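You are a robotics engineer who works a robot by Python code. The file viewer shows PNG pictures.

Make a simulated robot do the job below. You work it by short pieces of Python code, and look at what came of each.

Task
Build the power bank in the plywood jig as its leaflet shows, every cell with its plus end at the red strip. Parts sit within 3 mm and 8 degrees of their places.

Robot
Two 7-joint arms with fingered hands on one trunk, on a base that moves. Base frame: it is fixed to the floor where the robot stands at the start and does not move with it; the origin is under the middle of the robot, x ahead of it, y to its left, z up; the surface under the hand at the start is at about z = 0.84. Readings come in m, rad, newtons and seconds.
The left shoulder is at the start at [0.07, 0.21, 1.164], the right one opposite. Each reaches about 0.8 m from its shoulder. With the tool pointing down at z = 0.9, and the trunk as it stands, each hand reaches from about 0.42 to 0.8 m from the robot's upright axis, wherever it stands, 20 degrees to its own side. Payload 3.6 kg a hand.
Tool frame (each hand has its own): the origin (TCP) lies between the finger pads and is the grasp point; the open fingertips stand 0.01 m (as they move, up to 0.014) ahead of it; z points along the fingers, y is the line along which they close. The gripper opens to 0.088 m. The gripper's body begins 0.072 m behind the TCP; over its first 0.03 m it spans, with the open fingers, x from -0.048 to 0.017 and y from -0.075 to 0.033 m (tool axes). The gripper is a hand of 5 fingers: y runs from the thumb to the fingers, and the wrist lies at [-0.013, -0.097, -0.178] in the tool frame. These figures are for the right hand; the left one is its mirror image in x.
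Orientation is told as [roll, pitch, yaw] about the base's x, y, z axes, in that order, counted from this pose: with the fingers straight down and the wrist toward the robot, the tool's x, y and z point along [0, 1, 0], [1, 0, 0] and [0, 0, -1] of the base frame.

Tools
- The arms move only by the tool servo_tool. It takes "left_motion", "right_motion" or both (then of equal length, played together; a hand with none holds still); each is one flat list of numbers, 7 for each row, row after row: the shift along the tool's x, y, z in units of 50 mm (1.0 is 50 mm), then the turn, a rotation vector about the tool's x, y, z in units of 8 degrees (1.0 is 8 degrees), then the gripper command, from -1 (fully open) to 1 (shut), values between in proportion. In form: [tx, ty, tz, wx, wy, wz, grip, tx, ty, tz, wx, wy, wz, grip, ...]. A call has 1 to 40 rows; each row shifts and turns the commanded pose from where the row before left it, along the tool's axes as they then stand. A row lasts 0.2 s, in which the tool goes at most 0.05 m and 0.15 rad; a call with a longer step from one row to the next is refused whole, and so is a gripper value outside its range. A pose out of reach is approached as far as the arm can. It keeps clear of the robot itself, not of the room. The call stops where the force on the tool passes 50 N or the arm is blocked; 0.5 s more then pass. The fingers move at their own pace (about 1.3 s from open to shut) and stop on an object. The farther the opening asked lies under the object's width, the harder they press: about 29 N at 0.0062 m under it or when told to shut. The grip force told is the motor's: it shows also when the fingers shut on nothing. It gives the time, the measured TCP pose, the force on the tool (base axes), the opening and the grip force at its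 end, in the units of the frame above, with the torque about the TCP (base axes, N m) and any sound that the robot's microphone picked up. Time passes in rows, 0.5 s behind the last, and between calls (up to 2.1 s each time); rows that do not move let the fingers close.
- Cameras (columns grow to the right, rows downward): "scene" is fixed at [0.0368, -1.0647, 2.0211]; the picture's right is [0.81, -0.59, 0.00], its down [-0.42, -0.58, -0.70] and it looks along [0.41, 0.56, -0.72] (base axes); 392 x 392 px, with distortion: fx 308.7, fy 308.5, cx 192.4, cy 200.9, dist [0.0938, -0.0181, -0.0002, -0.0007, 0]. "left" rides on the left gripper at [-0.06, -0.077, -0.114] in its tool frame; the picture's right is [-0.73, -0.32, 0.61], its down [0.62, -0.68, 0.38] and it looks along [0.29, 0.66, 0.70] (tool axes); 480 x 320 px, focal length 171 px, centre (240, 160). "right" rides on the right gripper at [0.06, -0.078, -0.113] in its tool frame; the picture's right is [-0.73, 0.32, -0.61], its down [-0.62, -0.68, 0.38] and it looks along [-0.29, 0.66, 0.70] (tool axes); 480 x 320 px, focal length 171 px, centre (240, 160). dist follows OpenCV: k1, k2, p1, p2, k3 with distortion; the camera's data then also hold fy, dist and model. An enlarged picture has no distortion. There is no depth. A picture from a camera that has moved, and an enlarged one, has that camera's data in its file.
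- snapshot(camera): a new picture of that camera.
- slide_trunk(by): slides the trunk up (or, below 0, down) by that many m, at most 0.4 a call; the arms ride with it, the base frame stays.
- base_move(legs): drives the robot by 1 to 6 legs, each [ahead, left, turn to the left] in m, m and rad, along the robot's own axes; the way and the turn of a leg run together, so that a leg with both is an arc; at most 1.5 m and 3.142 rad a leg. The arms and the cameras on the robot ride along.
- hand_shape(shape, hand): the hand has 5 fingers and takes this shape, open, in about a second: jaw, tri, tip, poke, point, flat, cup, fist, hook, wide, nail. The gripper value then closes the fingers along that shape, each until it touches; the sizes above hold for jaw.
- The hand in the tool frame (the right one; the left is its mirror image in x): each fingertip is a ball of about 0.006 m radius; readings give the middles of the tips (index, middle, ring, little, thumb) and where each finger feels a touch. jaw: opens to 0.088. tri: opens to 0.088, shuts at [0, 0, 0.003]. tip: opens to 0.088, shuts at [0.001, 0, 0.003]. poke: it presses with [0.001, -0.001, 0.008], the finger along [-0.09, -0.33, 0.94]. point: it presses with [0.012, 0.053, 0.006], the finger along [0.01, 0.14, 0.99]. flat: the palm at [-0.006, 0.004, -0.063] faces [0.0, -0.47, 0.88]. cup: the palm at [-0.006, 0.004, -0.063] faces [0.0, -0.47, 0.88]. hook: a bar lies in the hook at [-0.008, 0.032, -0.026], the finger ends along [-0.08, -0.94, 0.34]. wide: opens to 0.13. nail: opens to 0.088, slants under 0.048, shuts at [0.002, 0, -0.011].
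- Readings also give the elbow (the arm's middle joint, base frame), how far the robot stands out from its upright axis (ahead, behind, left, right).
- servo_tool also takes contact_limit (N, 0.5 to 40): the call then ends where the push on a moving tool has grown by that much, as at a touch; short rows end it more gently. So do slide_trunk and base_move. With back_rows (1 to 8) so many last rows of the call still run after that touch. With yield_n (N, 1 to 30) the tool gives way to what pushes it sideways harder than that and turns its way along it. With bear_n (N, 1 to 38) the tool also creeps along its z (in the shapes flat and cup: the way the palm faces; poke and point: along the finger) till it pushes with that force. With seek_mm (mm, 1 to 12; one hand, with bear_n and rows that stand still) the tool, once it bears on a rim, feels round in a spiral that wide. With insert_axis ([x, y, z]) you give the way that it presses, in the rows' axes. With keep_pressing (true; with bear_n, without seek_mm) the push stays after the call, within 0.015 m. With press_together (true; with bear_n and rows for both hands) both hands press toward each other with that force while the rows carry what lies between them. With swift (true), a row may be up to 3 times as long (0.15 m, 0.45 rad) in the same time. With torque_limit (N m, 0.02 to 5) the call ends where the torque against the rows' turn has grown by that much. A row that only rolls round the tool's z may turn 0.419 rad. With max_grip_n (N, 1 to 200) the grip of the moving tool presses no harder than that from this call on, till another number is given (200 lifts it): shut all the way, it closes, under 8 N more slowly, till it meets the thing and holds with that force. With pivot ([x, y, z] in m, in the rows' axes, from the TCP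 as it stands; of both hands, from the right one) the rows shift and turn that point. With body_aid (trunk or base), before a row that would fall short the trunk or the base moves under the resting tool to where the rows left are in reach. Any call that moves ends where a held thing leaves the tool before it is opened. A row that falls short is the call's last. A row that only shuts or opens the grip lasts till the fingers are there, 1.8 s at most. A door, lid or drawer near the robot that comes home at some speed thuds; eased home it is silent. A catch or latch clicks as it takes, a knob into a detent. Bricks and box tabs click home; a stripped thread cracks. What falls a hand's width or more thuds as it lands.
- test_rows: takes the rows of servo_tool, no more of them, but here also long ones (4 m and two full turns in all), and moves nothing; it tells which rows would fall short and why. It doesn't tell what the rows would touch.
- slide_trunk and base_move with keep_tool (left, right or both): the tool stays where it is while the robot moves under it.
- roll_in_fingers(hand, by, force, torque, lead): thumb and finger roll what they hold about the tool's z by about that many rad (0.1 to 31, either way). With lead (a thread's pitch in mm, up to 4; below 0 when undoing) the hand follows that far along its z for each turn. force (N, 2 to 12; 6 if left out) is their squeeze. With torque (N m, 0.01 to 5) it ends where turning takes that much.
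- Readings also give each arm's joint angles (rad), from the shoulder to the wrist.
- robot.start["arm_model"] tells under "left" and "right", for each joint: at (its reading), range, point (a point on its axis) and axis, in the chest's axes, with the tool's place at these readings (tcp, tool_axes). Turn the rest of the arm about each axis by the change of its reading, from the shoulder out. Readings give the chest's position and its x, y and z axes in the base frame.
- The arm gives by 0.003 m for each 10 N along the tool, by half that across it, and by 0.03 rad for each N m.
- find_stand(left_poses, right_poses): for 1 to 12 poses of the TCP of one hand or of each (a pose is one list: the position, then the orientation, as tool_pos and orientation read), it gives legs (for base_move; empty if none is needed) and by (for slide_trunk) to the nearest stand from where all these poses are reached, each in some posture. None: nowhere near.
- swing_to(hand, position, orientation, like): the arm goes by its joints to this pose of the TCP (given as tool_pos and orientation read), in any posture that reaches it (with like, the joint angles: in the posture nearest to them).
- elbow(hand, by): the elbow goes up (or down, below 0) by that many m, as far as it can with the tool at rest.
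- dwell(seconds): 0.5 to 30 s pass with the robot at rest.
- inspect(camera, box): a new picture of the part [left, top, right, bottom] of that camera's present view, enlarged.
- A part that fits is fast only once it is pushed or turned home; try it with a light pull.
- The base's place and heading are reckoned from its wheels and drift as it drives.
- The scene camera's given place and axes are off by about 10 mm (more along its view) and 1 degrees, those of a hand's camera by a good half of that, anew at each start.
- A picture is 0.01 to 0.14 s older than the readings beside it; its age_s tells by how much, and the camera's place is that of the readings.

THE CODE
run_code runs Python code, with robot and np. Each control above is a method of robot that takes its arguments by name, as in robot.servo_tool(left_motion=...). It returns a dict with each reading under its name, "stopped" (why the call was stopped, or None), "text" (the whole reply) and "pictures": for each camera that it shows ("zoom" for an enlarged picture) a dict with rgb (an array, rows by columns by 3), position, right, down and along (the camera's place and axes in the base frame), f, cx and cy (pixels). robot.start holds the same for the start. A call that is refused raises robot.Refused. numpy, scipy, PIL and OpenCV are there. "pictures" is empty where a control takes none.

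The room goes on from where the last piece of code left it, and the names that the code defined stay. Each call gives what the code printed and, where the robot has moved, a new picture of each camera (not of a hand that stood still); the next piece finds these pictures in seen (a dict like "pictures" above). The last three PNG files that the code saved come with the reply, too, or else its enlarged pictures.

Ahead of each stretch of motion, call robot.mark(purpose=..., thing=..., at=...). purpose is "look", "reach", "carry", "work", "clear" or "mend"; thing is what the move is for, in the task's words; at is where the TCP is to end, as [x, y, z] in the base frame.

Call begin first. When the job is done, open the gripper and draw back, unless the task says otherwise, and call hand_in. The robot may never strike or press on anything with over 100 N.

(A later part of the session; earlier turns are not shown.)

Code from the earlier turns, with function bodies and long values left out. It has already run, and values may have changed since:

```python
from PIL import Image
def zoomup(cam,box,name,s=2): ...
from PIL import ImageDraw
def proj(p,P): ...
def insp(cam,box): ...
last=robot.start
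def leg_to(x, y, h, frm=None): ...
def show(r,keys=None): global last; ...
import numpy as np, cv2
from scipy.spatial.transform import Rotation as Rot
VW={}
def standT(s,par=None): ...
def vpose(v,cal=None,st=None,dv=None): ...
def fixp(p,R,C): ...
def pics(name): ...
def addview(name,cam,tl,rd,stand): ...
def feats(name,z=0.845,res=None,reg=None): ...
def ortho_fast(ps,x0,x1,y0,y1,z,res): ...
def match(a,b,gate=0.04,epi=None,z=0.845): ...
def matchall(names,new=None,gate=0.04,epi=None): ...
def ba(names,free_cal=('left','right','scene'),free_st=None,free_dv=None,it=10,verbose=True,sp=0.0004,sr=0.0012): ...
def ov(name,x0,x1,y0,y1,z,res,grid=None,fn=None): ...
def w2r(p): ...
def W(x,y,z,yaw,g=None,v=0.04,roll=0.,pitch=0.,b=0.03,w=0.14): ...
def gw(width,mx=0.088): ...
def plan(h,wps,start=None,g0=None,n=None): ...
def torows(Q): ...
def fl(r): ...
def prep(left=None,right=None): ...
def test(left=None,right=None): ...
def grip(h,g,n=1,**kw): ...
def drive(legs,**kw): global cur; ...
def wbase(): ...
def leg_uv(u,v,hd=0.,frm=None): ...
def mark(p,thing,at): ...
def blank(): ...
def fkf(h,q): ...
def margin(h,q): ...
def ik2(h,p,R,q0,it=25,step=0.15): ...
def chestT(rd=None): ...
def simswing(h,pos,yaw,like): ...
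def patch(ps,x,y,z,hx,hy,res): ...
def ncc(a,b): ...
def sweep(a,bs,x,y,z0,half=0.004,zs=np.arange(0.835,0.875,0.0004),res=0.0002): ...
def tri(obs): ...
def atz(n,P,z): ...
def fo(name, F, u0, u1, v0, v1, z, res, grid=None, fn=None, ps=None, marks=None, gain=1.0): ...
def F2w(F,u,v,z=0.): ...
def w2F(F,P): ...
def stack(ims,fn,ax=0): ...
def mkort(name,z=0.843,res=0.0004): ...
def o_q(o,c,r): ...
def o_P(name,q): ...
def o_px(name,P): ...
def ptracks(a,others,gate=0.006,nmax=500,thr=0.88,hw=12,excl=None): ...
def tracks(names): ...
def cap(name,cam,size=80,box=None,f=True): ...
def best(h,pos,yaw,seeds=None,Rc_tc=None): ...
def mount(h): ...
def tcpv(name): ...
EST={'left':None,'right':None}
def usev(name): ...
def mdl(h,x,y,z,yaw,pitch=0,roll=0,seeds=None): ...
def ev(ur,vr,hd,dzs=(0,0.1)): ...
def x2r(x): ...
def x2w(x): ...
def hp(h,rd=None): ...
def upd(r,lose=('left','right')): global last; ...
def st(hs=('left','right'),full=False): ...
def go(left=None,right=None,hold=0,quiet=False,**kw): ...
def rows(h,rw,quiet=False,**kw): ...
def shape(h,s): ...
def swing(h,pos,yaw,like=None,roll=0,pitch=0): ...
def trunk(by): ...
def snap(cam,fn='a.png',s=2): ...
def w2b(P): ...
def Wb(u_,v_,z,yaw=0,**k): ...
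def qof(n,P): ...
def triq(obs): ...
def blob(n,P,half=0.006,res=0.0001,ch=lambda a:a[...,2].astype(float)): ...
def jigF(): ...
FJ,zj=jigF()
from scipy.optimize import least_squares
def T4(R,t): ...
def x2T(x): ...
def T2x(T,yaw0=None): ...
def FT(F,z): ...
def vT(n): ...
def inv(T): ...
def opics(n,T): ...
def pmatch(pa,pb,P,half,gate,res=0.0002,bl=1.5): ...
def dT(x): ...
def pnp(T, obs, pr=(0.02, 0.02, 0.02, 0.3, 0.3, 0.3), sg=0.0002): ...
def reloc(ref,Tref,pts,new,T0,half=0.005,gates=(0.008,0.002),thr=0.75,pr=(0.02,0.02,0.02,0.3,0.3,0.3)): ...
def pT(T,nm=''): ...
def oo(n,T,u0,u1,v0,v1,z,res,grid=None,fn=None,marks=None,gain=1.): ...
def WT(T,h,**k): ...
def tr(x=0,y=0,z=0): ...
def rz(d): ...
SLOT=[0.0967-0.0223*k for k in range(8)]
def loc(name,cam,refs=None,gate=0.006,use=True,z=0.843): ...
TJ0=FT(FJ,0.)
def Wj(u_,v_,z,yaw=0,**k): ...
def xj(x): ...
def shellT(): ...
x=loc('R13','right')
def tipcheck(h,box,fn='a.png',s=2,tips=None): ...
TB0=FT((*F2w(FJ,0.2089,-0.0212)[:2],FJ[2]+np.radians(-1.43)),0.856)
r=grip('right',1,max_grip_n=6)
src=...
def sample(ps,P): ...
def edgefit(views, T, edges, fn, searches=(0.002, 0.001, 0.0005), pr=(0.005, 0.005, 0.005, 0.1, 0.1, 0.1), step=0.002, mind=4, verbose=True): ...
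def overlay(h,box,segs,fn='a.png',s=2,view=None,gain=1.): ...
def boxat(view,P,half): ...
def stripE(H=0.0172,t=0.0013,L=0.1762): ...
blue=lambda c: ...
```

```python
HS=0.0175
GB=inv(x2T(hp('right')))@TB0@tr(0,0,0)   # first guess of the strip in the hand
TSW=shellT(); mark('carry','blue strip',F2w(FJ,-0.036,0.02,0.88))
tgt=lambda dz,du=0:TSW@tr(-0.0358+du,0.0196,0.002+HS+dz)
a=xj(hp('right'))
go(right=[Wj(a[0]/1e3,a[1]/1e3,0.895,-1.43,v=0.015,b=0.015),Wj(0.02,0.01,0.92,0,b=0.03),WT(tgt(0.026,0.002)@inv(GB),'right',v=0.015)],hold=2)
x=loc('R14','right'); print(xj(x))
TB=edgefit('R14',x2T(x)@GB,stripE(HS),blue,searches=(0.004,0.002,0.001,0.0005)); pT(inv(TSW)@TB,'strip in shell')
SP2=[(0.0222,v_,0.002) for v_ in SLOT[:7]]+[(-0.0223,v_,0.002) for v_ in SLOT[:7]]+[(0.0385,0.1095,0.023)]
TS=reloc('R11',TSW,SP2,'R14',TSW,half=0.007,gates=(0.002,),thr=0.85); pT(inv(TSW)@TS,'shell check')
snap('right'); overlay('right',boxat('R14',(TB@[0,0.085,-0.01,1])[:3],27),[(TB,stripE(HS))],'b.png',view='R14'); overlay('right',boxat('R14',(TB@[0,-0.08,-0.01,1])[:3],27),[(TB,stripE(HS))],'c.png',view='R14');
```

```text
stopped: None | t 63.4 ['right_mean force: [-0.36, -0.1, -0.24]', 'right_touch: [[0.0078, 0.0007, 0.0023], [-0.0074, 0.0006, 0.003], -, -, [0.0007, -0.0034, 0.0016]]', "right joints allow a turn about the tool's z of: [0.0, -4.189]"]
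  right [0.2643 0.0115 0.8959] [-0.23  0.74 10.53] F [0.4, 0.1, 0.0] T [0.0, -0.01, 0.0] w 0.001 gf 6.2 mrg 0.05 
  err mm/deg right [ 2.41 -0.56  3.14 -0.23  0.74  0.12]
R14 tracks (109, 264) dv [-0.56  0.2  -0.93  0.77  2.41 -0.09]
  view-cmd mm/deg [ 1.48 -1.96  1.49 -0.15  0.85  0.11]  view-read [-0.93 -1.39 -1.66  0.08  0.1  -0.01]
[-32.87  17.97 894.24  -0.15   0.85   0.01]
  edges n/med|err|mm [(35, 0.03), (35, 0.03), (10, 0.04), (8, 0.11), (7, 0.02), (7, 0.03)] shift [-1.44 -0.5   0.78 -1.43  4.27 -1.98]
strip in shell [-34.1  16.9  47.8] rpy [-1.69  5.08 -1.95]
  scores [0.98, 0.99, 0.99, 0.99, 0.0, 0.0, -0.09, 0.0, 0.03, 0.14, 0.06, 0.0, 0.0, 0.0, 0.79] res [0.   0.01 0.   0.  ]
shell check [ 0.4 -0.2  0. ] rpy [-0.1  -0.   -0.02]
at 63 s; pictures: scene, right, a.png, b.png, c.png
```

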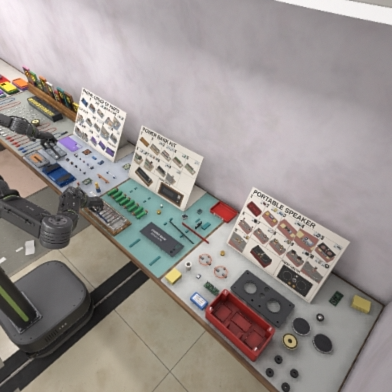

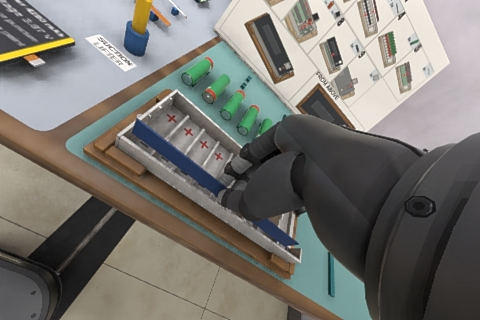

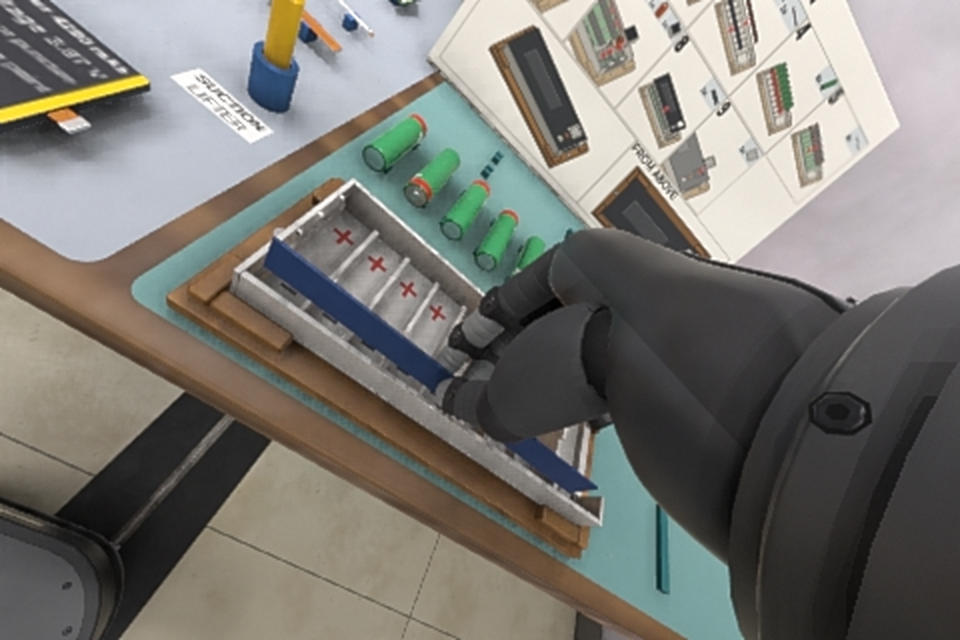

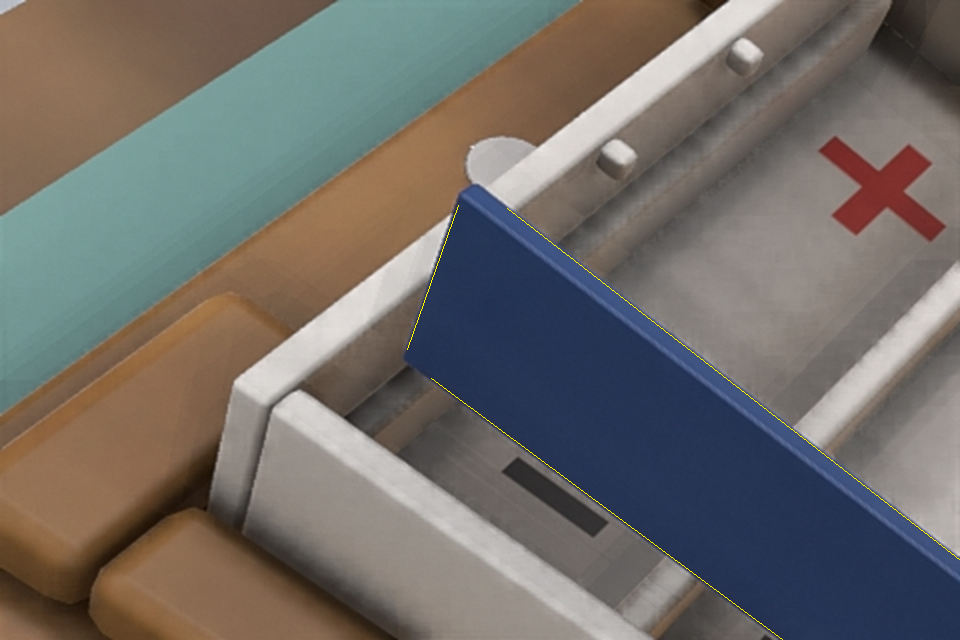

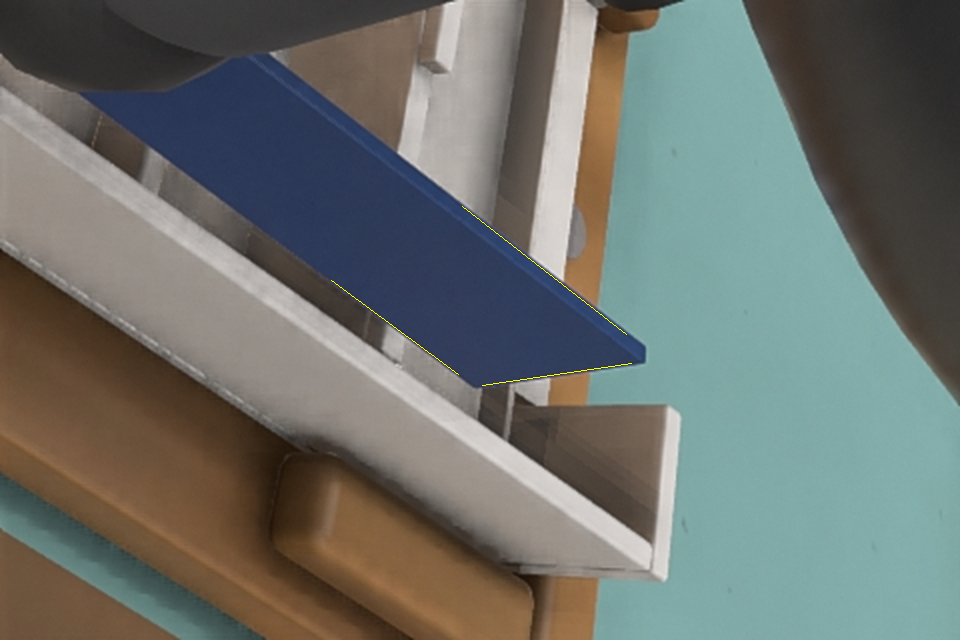

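```python
st(['right'],True)
def scn(name,box=(80,165,180,260)):
    cap(name,'scene',box=list(box),f=False)
scn('S3')
overlay('scene',boxat('S3',TB[:3,3],25),[(TB,stripE(HS))],'a.png',3,view='S3');
```

```text
stopped: None | t 63.4 ['right_mean force: [-0.36, -0.1, -0.24]', 'right_touch: [[0.0078, 0.0007, 0.0023], [-0.0074, 0.0006, 0.003], -, -, [0.0007, -0.0034, 0.0016]]', "right joints allow a turn about the tool's z of: [0.0, -4.189]"]
  right [0.2643 0.0115 0.8959] [-0.23  0.74 10.53] F [0.4, 0.1, 0.0] T [0.0, -0.01, 0.0] w 0.001 gf 6.2 mrg 0.05 ([1.48, 1.475, -1.972, 2.459, 0.534, -1.005, 1.344], [0.09, -0.3084, 1.159])
at 63 s; pictures: a.png
```

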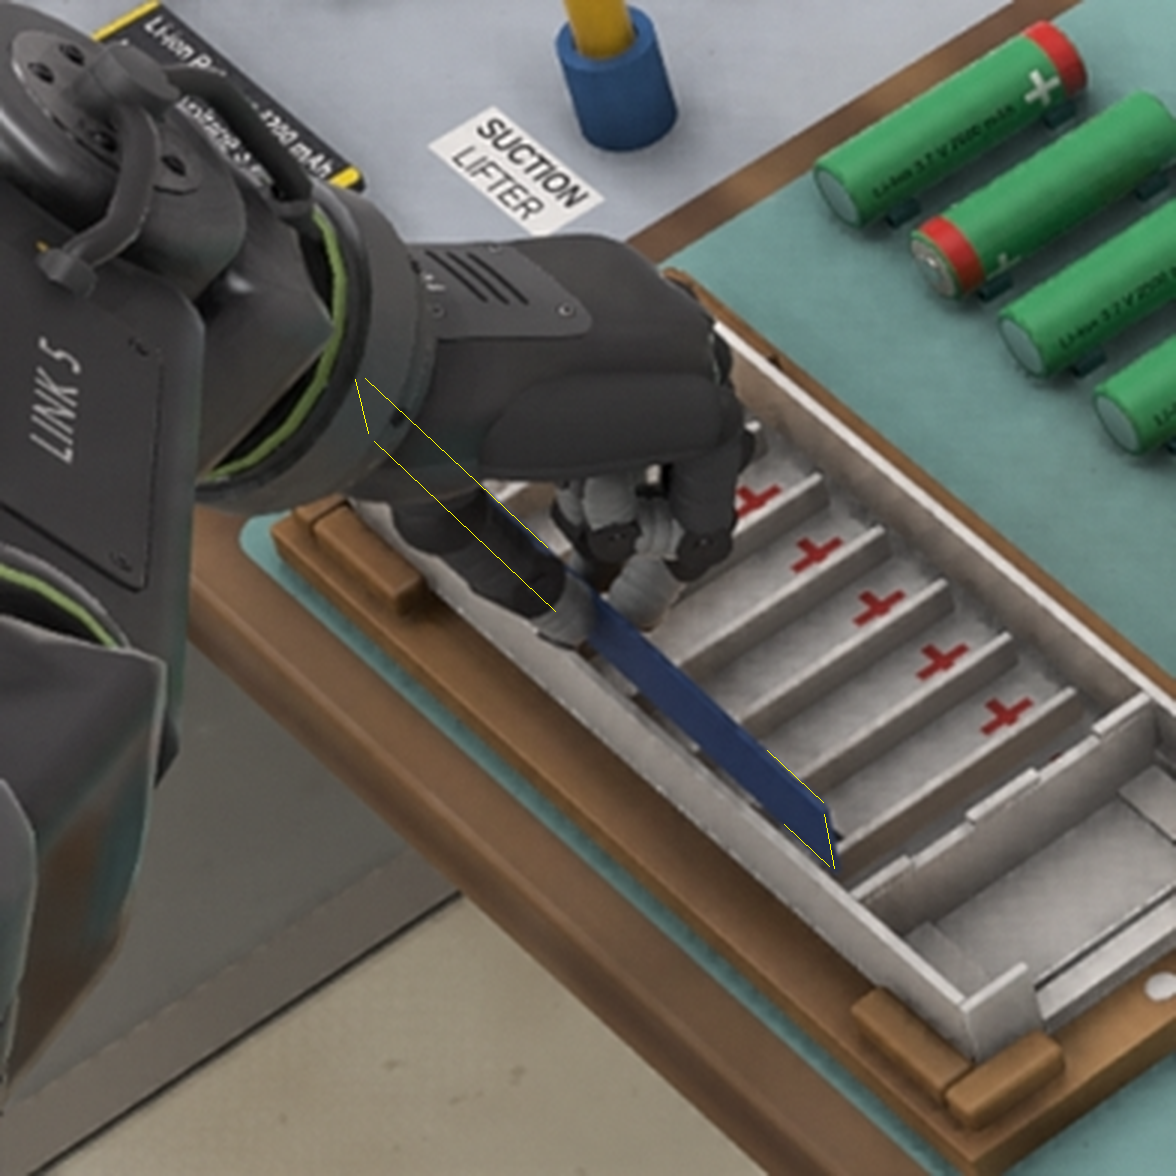

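```python
def stripEs(H=0.0175,t=0.0013,L=0.1762,v0=-0.015):
    a=L/2; I=(-t/2,0,-H/2)
    return [((t/2,v0,0),(t/2,-a+0.002,0),I),((-t/2,v0,-H),(-t/2,-a+0.002,-H),I),((t/2,-a,-0.001),(t/2,-a,-H+0.001),I)]
TB=edgefit(['R14','S3'],TB,{'R14':stripE(HS),'S3':stripEs()},blue,searches=(0.002,0.001,0.0007),mind=2); pT(inv(TS)@TB,'strip in shell')
def ry(d): return T4(Rot.from_euler('y',d,degrees=True).as_matrix(),[0,0,0])
def rx(d): return T4(Rot.from_euler('x',d,degrees=True).as_matrix(),[0,0,0])
EST['right']=x; GB=inv(x2T(x))@TB; GBc=inv(vT('R14'))@TB
def tgt(zb,ub=-0.0352,pit=2): return TS@tr(ub,0.0196,zb)@ry(pit)@tr(0,0,HS)
go(right=[WT(tgt(0.0255)@inv(GB),'right',v=0.003)],hold=1)
def meas_strip(k,fn=blue,vs=True):
    global x,TB,TS
    x=loc('R%d'%k,'right'); scn('S_'); n='R%d'%k
    TB=edgefit([n,'S_'],vT(n)@GBc,{n:stripE(HS),'S_':stripEs()},fn,searches=(0.002,0.001,0.0007),mind=2)
    TS=reloc('R11',shellT(),SP2,n,shellT(),half=0.007,gates=(0.002,),thr=0.85,pr=(0.001,0.001,0.0003,0.002,0.002,0.002))
    M=inv(TS)@TB; pT(M,'strip in shell'); print('  foot ends',[np.round((M@[0,a,-HS,1])[:3]*1e3,1) for a in(0.0881,-0.0881)])
meas_strip(15); snap('right')
```

```text
edges n/med|err|mm [(70, 0.05), (70, 0.08), (17, 0.06), (8, 0.04), (7, 0.02), (7, 0.86)] shift [-1.09 -0.65  1.41  0.27 -0.76  0.2 ]
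strip in shell [-35.5  16.4  49.3] rpy [-1.31  4.34 -1.69]
stopped: None | t 64.8 ['right_touch: [[0.0083, 0.0009, 0.0029], [-0.0067, 0.0011, 0.003], -, -, [0.0009, -0.0031, 0.0028]]', "right joints allow a turn about the tool's z of: [0.0, -4.363]"]
  right [0.2637 0.0125 0.8907] [ 1.09 -1.66 12.02] F [0.7, -0.5, 0.0] T [0.04, -0.02, -0.02] w 0.001 gf 5.7 mrg 0.06 
  err mm/deg right [-0.01 -1.11  2.65  0.01 -0.14 -0.12]
R15 tracks (148, 393) dv [ 0.33 -0.22 -1.18  0.58  1.65  0.52]
  view-cmd mm/deg [-0.15 -1.2   0.92 -0.06 -0.1  -0.14]  view-read [-0.15 -0.09 -1.73 -0.07  0.03 -0.02]
  edges n/med|err|mm [(70, 0.09), (70, 0.08), (17, 0.18), (8, 0.05), (7, 0.04), (7, 0.09)] shift [ 1.15  0.86 -1.55 -0.56  0.9  -0.5 ]
  scores [0.99, 0.99, 0.99, 0.99, 0.0, 0.0, 0.0, 0.0, 0.0, 0.09, 0.05, 0.0, 0.0, 0.0, 0.82] res [0.02 0.01 0.01 0.03]
strip in shell [-33.9  19.5  42.3] rpy [-0.74  2.79 -0.68]
  foot ends [array([-33.7, 107.3,  23.6]), array([-35.7, -68.8,  25.9])]
at 65 s; pictures: scene, right, a.png
```

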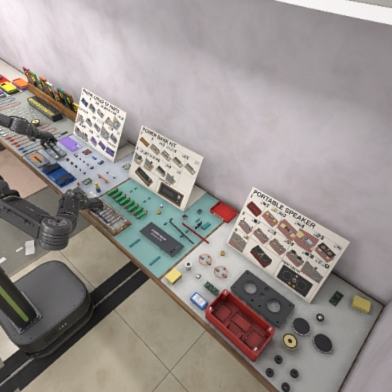

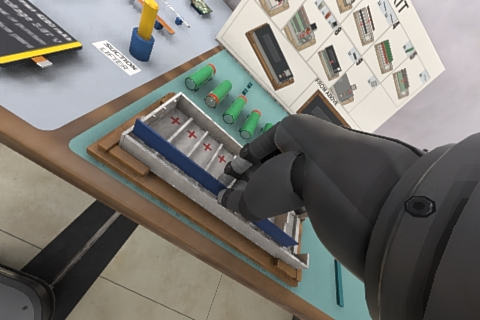

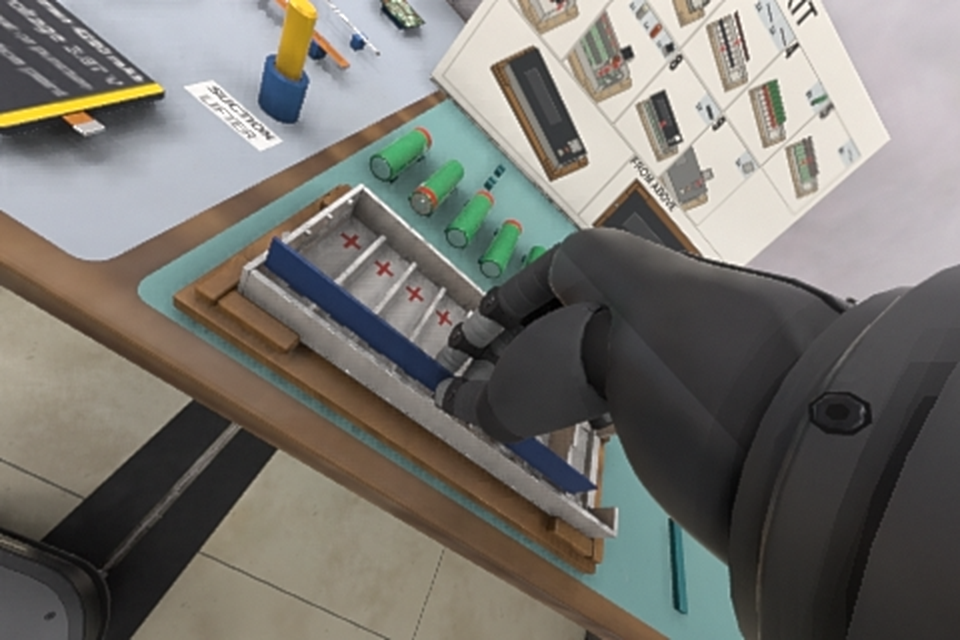

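```python
BIAS=tr(-0.00055,-0.00035,0.0003)@rx(0.37)@rz(0.27)
EST['right']=x; GB=inv(x2T(x))@TB@BIAS; GBc=inv(vT('R15'))@TB
go(right=[WT(tgt(0.0245,-0.0353)@inv(GB),'right',v=0.002,b=0.0005),WT(tgt(0.019,-0.0353)@inv(GB),'right',v=0.002)],contact_limit=3)
meas_strip(16); pT(inv(GBc)@inv(vT('R16'))@TB,'slip')
overlay('right',boxat('R16',(TB@[0,0.085,-0.01,1])[:3],27),[(TB,stripE(HS))],'b.png',view='R16'); overlay('right',boxat('R16',(TB@[0,-0.08,-0.01,1])[:3],27),[(TB,stripE(HS))],'c.png',view='R16');
```

```text
stopped: None | t 66.3 ['right_touch: [[0.0076, 0.0015, 0.0028], [-0.0067, 0.0002, 0.0034], -, -, [0.0001, -0.0029, 0.002]]', "right joints allow a turn about the tool's z of: [0.349, -4.363]"]
  right [0.2629 0.0128 0.885 ] [ 0.97 -1.66 12.02] F [-0.2, -1.4, 1.6] T [0.03, 0.03, 0.05] w 0.0011 gf 6.4 mrg 0.06 
  err mm/deg right [-0.29 -0.04  2.09 -0.38  0.77 -0.37]
R16 tracks (132, 377) dv [-0.77  0.76 -2.06 -0.26  2.48  0.91]
  view-cmd mm/deg [-0.32  0.28  0.4  -0.4   0.73 -0.41]  view-read [-0.03  0.33 -1.69 -0.02 -0.04 -0.04]
  edges n/med|err|mm [(70, 0.1), (69, 0.07), (16, 0.09), (8, 0.39), (7, 0.06), (7, 0.2)] shift [-0.88 -0.6   1.07  1.5  -3.95  1.1 ]
  scores [0.98, 0.99, 0.99, 0.9, 0.0, 0.0, 0.0, 0.0, 0.12, 0.0, 0.09, 0.0, 0.0, 0.0, 0.83] res [0.04 0.04 0.04 0.1 ]
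strip in shell [-35.3  19.7  37.8] rpy [ 0.71 -1.25  0.38]
  foot ends [array([-35.5, 108. ,  21.4]), array([-34.3, -68.2,  19.2])]
slip [-0.9 -0.6  1.1] rpy [ 1.47 -3.97  1.05]
at 66 s; pictures: scene, right, b.png, c.png
```

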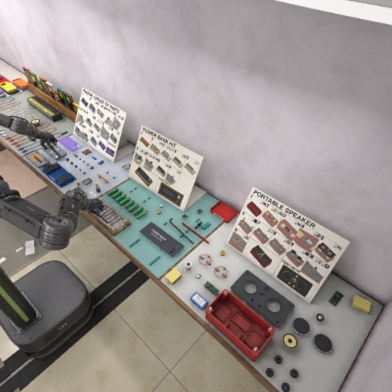

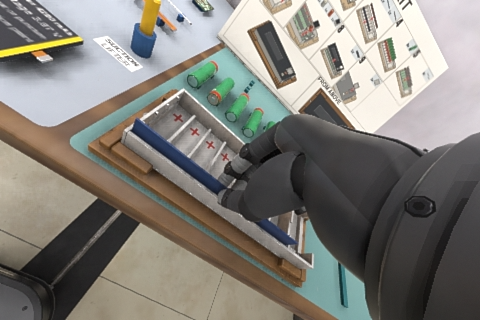

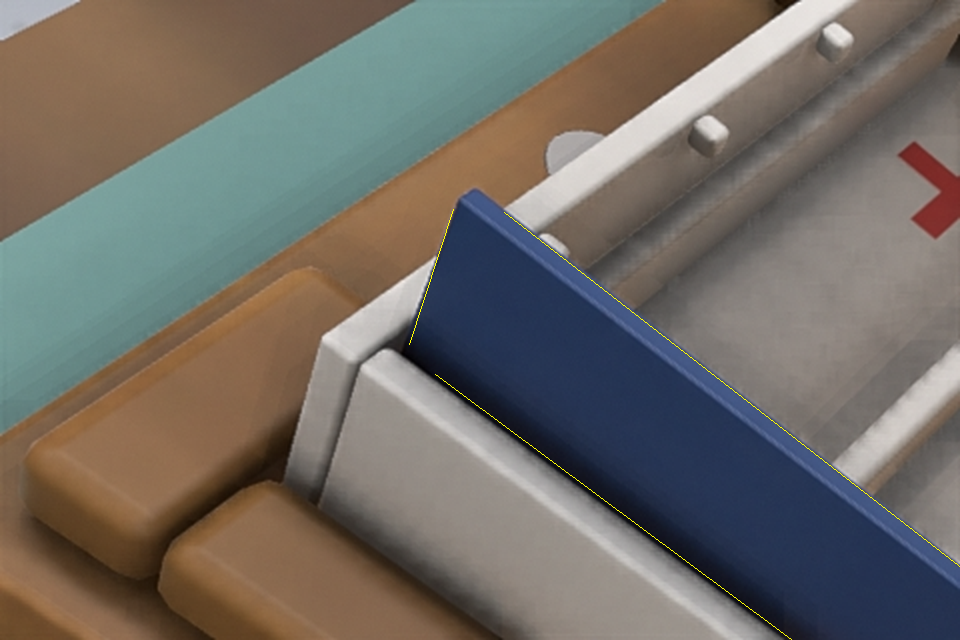

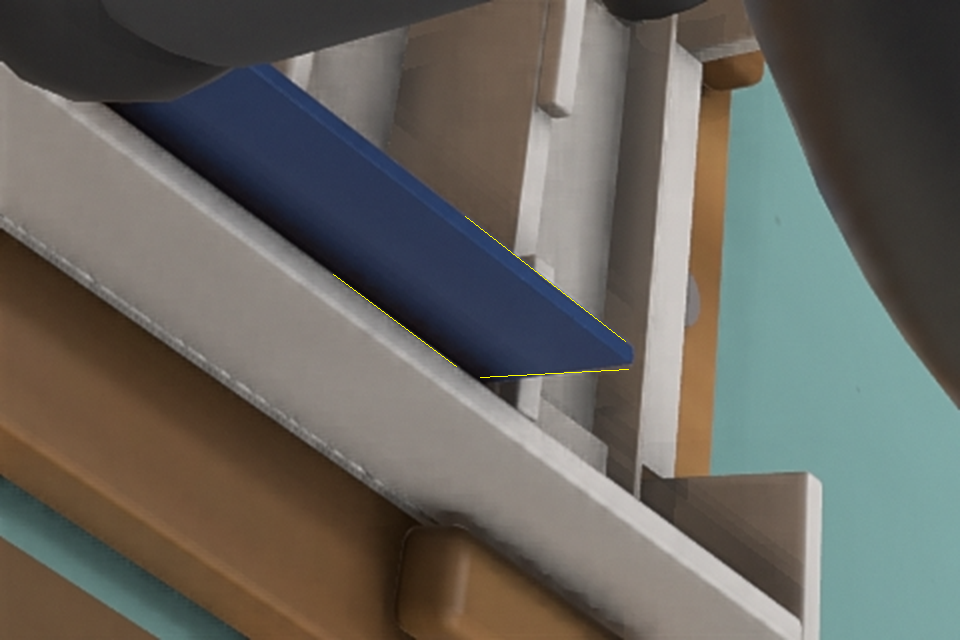

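```python
EST['right']=x; pT(inv(TS)@x2T(x)@GB,'strip by grip')
go(right=[WT(tgt(0.010,-0.0358)@inv(GB),'right',v=0.002)],contact_limit=3)
x=loc('R17','right'); pT(inv(TS)@x2T(x)@GB,'strip by grip'); TBg=vT('R17')@GBc
overlay('right',boxat('R17',(TBg@[0,0.085,-0.01,1])[:3],27),[(TBg,stripE(HS))],'b.png',view='R17'); overlay('right',boxat('R17',(TBg@[0,-0.08,-0.01,1])[:3],27),[(TBg,stripE(HS))],'c.png',view='R17');
```

```text
strip by grip [-35.1  19.9  37. ] rpy [-0.42  2.72 -0.44]
stopped: stopped in row 5 (right hand): the force on the tool changed by as much as was asked; the commanded pose now lies on the row's line, as far along as the tool got | t 67.9 ['right_touch: [[0.008, 0.0005, 0.0027], [-0.0074, 0.0002, 0.0033], -, -, [0.0003, -0.0027, 0.0034]]', "right joints allow a turn about the tool's z of: [0.349, -0.698]", "stopped in row 5 (right hand): the force on the tool changed by as much as was asked; the commanded pose now lies on the row's line, as far along as the tool got"]
  right [0.2633 0.0126 0.882 ] [ 1.09 -2.29 12.02] F [-0.5, -0.4, 1.1] T [-0.01, 0.01, 0.02] w 0.0007 gf 6.4 mrg 0.07 
  err mm/deg right [ 0.49 -0.21  8.12 -0.25  0.14 -0.37]
R17 tracks (148, 551) dv [-0.24  0.96 -1.57 -0.94  0.25  0.37]
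  view-cmd mm/deg [-0.58  0.3  -1.51 -0.06  0.09  0.14]  view-read [-0.58  0.3  -1.51 -0.06  0.09  0.14]
strip by grip [-35.3  19.7  34.1] rpy [-0.32  2.22 -0.26]
at 68 s; pictures: scene, b.png, c.png
```

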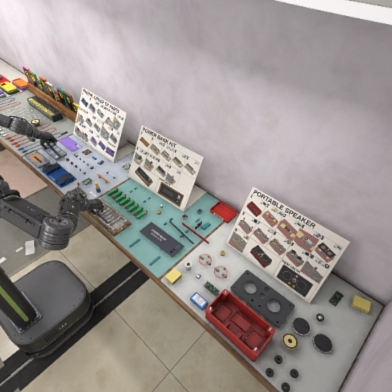

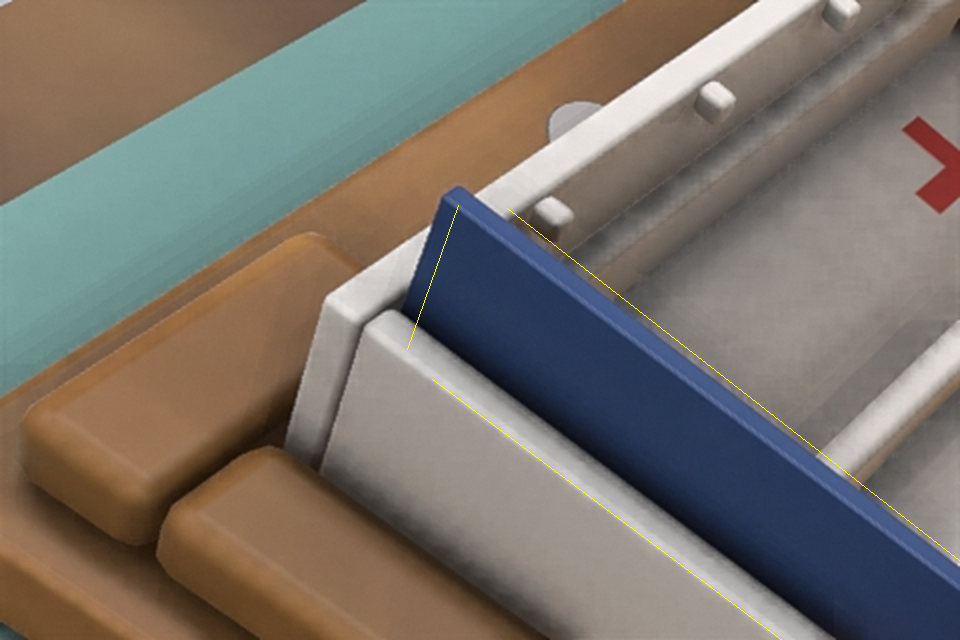

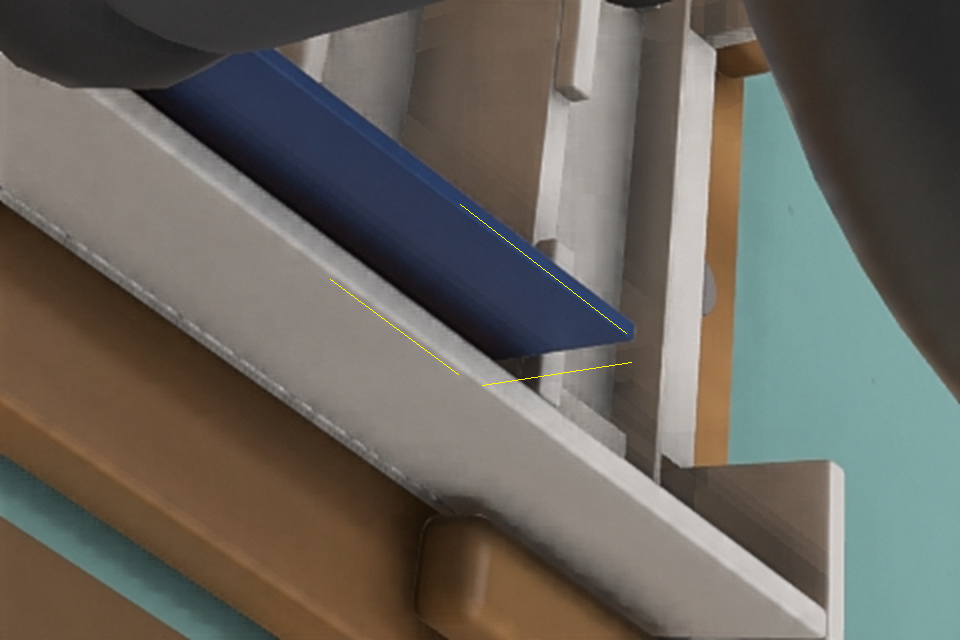

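```python
scn('S_')
def stripTop(t=0.0013,L=0.1762,d=0.010):
    a=L/2; I=(-t/2,0,-0.008); E=stripE(HS)
    return [E[0],E[2],((-t/2,a,-0.001),(-t/2,a,-d),I),((-t/2,-a,-0.001),(-t/2,-a,-d),I)]
def stripTopS(t=0.0013,L=0.1762,d=0.010):
    a=L/2; I=(-t/2,0,-0.008)
    return [((t/2,-0.015,0),(t/2,-a+0.002,0),I),((t/2,-a,-0.001),(t/2,-a,-d),I)]
TB=edgefit(['R17','S_'],TBg,{'R17':stripTop(),'S_':stripTopS()},blue,searches=(0.003,0.002,0.001,0.0007),mind=2)
M=inv(TS)@TB@BIAS; pT(M,'strip in shell'); print('  foot ends',[np.round((M@[0,a,-HS,1])[:3]*1e3,1) for a in(0.0881,-0.0881)])
overlay('scene',boxat('S_',(TB@[0,-0.05,-0.01,1])[:3],14),[(TB,stripE(HS))],'a.png',3,view='S_')
z=zoomup('right',[170,160,260,220],'b.png',2)
stack([oo(n,TS,-0.045,-0.015,-0.115,-0.04,0.023,0.0001,0.005) for n in ['R11','R3' ,'R17'] if n!='R3'],'c.png',0)
```

```text
edges n/med|err|mm [(70, 0.06), (14, 0.14), (4, 0.02), (4, 0.04)] shift [ 0.12  0.27 -0.06  0.54 -2.1   0.99]
strip in shell [-35.1  19.9  34. ] rpy [0.23 0.12 0.75]
  foot ends [array([-36.3, 108.1,  16.9]), array([-34. , -68.1,  16.2])]
at 68 s; pictures: a.png, b.png, c.png
```

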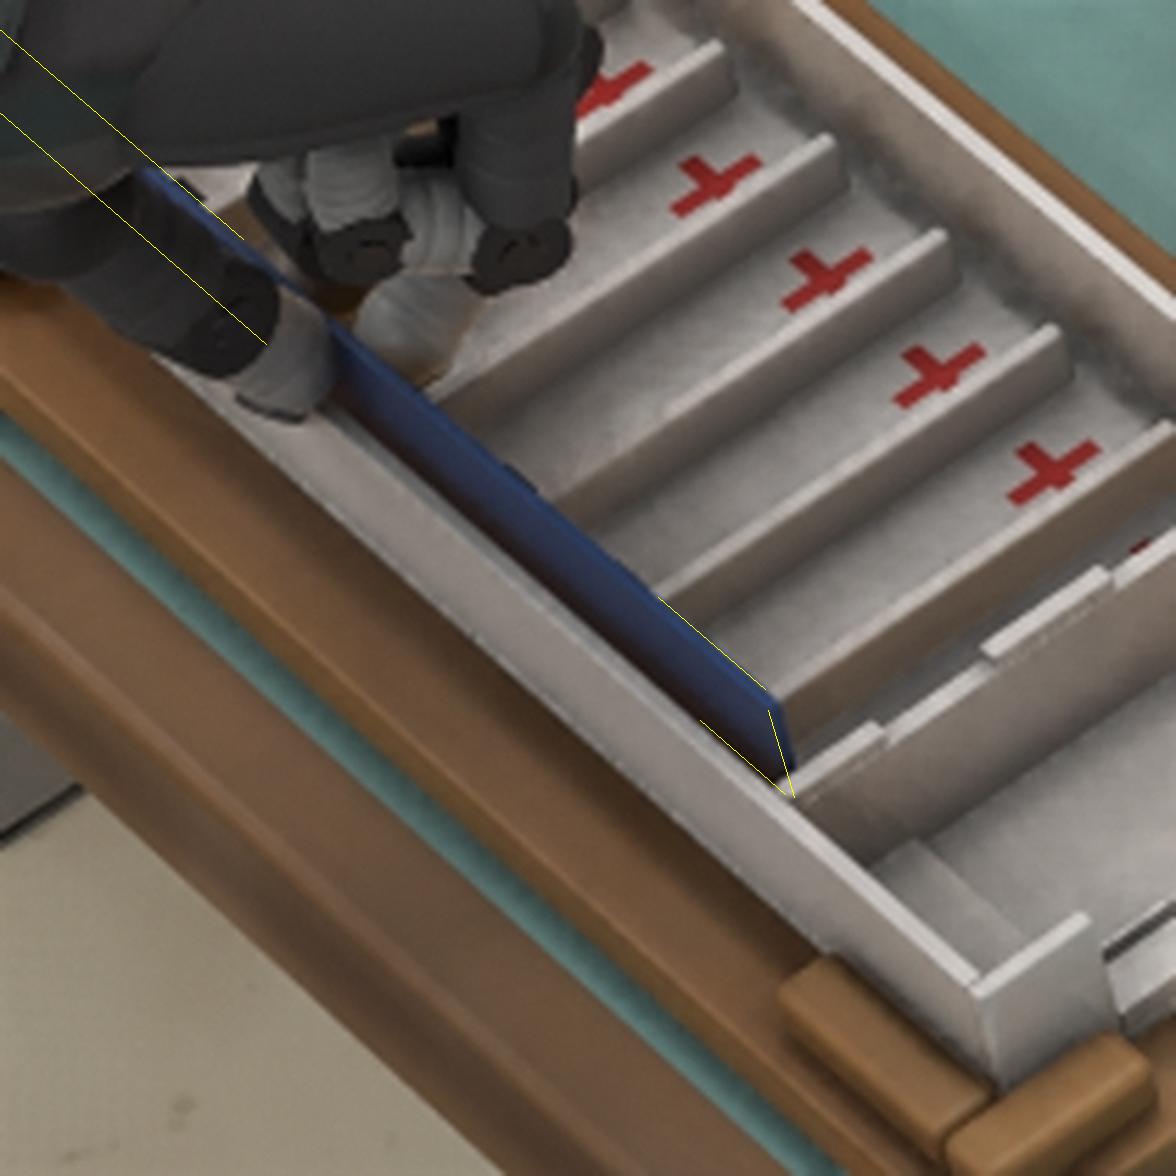

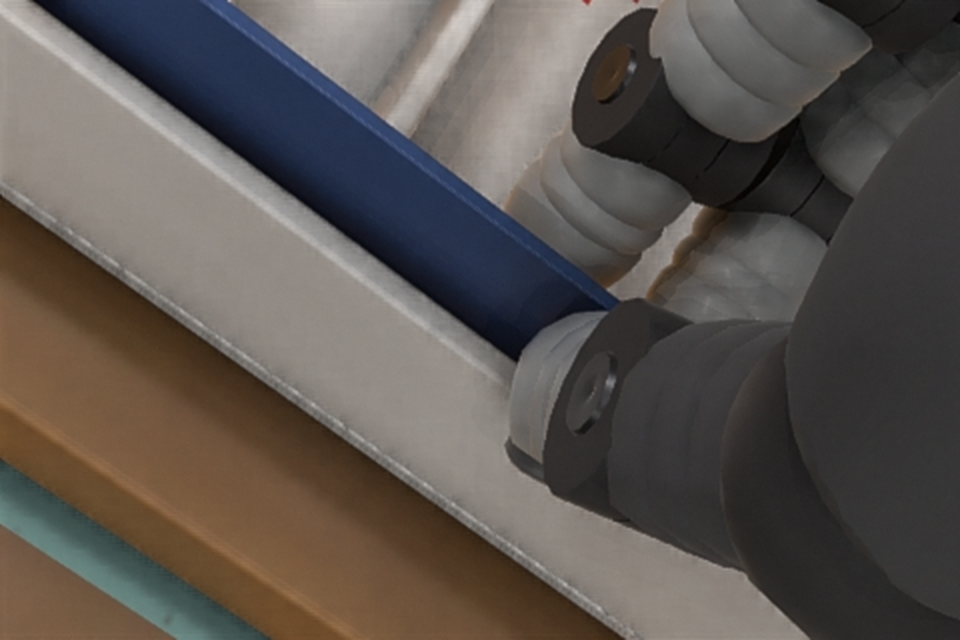

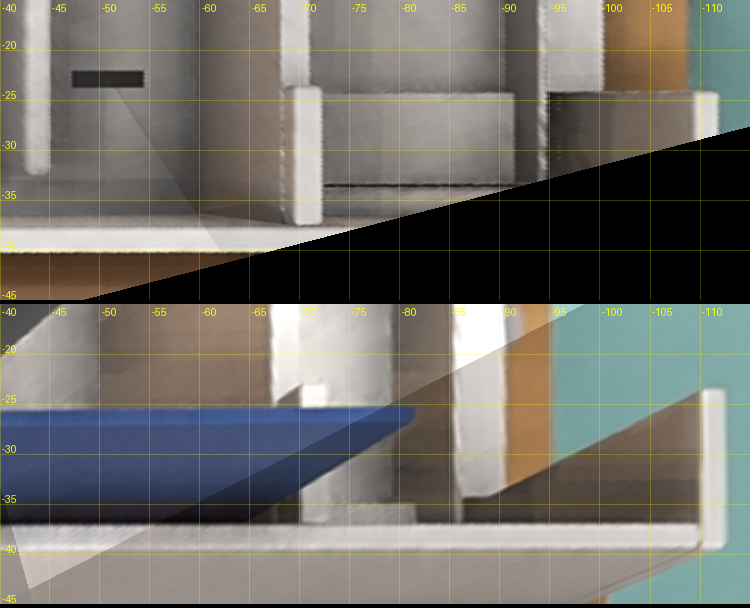

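```python
EST['right']=x; a=xj(x); print(a)
go(right=[Wj(a[0]/1e3-0.0014,a[1]/1e3-0.0002,a[2]/1e3+0.0002,a[5]-0.4,roll=a[3],pitch=a[4],v=0.001)],hold=1)
x=loc('R18','right'); scn('S_'); print(xj(x))
TB=edgefit(['R18','S_'],vT('R18')@inv(vT('R17'))@TB,{'R18':stripTop(),'S_':stripTopS()},blue,searches=(0.003,0.002,0.001,0.0007),mind=2)
M=inv(TS)@TB@BIAS; pT(M,'strip in shell'); print('  foot ends',[np.round((M@[0,a,-HS,1])[:3]*1e3,1) for a in(0.0881,-0.0881)])
overlay('scene',boxat('S_',(TB@[0,-0.05,-0.01,1])[:3],14),[],'a.png',3,view='S_')
overlay('right',boxat('R18',(TB@[0,0.085,-0.01,1])[:3],27),[(TB,stripE(HS))],'b.png',view='R18'); overlay('right',boxat('R18',(TB@[0,-0.08,-0.01,1])[:3],27),[(TB,stripE(HS))],'c.png',view='R18');
```

```text
[-32.98  20.76 880.49   1.03  -2.2    1.64]
stopped: None | t 68.9 ['right_touch: [[0.0069, 0.0017, 0.004], [-0.0083, 0.0014, 0.0047], -, -, [-0.0005, -0.0023, 0.0028]]', "right joints allow a turn about the tool's z of: [0.0, -0.698]"]
  right [0.2617 0.0149 0.8818] [ 1.2  -2.29 12.02] F [-0.4, -1.4, -0.4] T [0.0, 0.02, -0.03] w 0.0 gf 5.6 mrg 0.06 
  err mm/deg right [ 0.29  2.5   1.11  0.17 -0.09  0.26]
R18 tracks (162, 738) dv [-0.28  0.28 -1.19 -0.35  0.78  0.44]
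  view-cmd mm/deg [ 0.37  0.93 -0.11  0.18 -0.01  0.37]  view-read [ 0.09 -1.56 -1.22  0.01  0.08  0.11]
[-33.84  21.41 880.58   1.21  -2.21   1.61]
  edges n/med|err|mm [(70, 0.08), (13, 0.07), (4, 0.06), (4, 0.13)] shift [ 0.76 -0.94 -1.45  0.76  7.18 -0.21]
strip in shell [-35.2  19.5  32.7] rpy [1.2  7.29 0.58]
  foot ends [array([-38.1, 107.9,  17.2]), array([-36.8, -68.2,  13.6])]
at 69 s; pictures: scene, a.png, b.png, c.png
```

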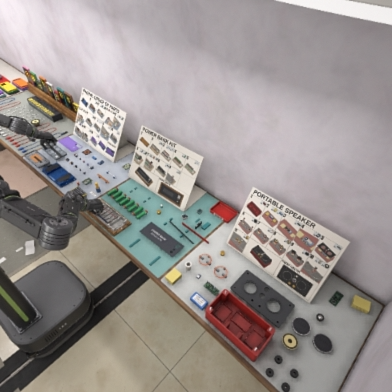

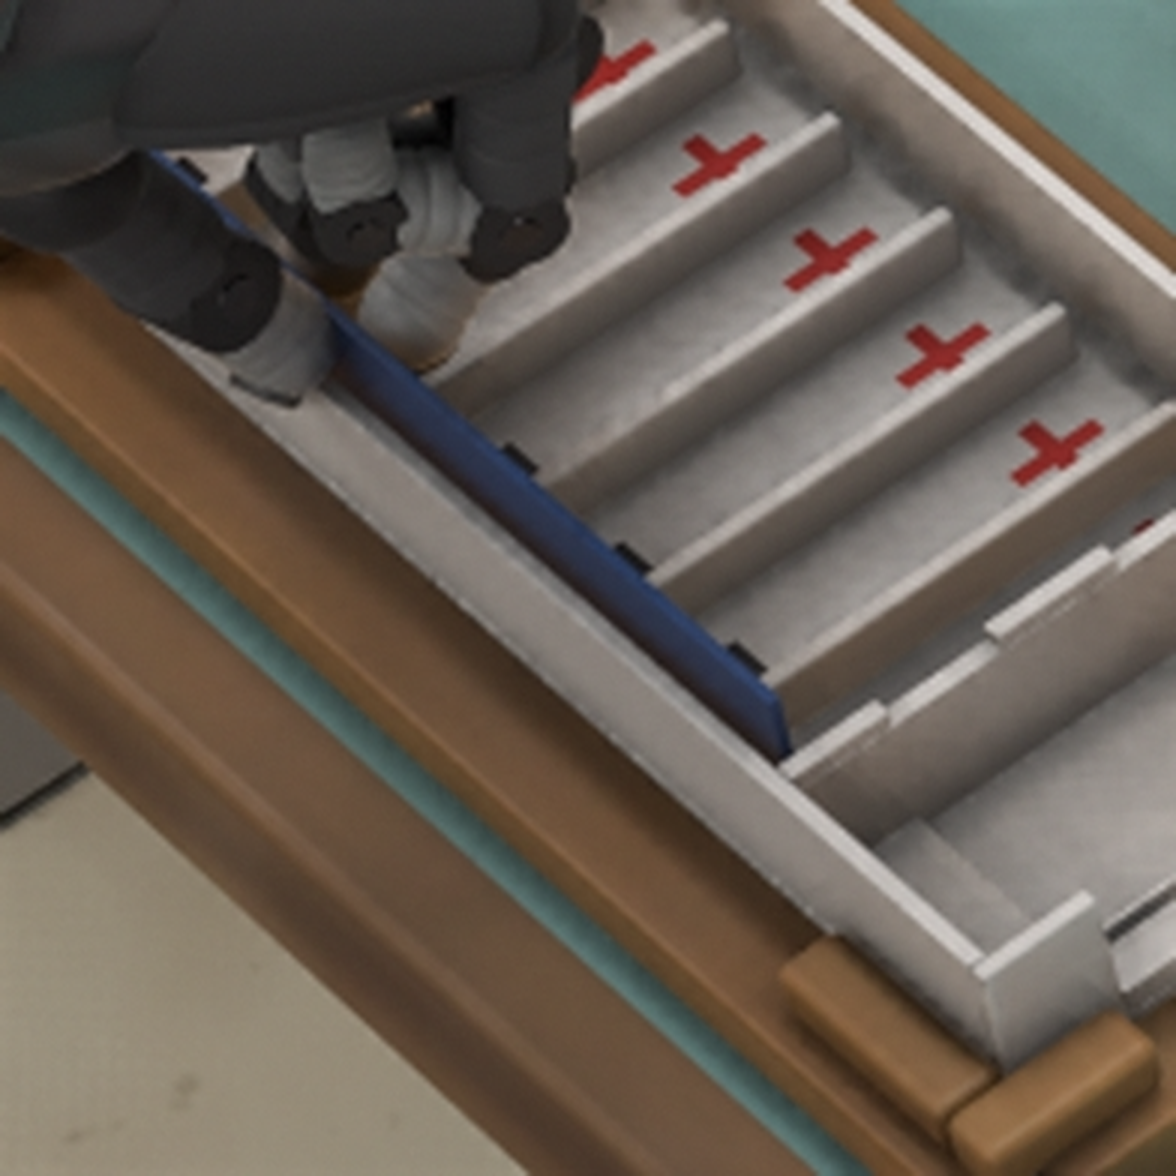

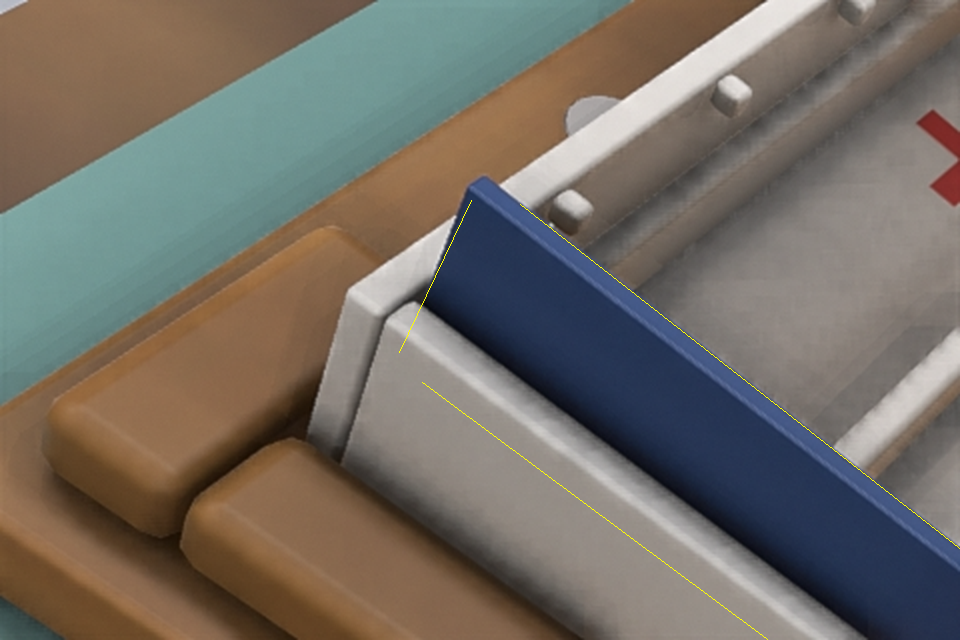

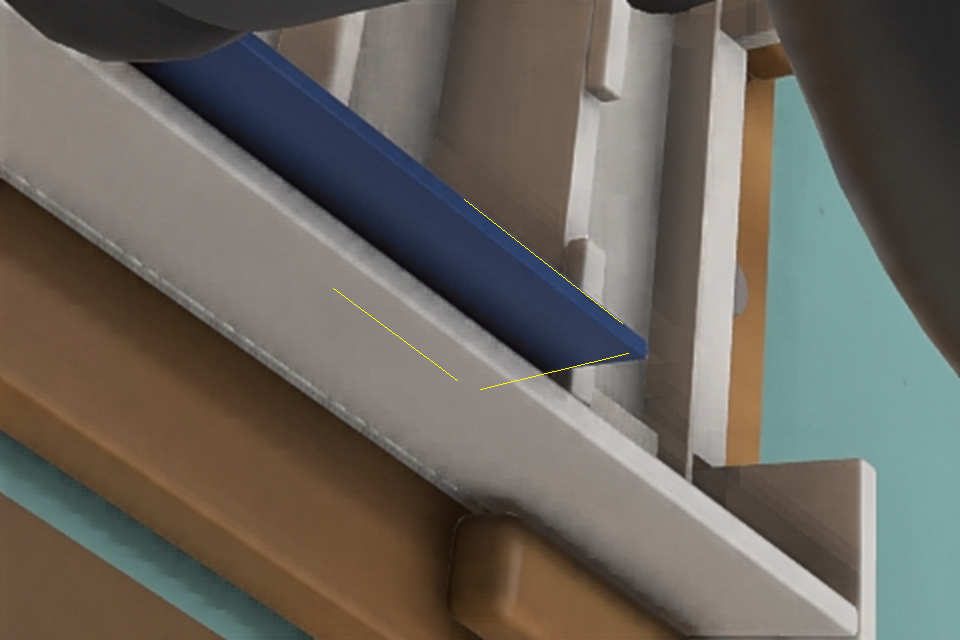

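```python
r=rows('right',[[0,0,0,0,0,0,gw(0.009)],[0,0,0,0,0,0,gw(0.009)]]); 
z=zoomup('right',[90,90,330,280],'a.png',2); scn('S_')
overlay('scene',boxat('S_',(TB@[0,-0.03,-0.01,1])[:3],16),[],'b.png',3,view='S_');
```

```text
stopped: None | t 70.8 ['right_mean force: [-0.08, -0.45, 0.09]', "right joints allow a turn about the tool's z of: [0.0, -0.698]"]
  right [0.2615 0.0153 0.8816] [ 1.2  -2.29 12.02] F [-0.6, -0.1, 0.4] T [-0.03, 0.01, -0.01] w 0.0097 gf 0.0 mrg 0.06
at 71 s; pictures: scene, right, a.png, b.png
```

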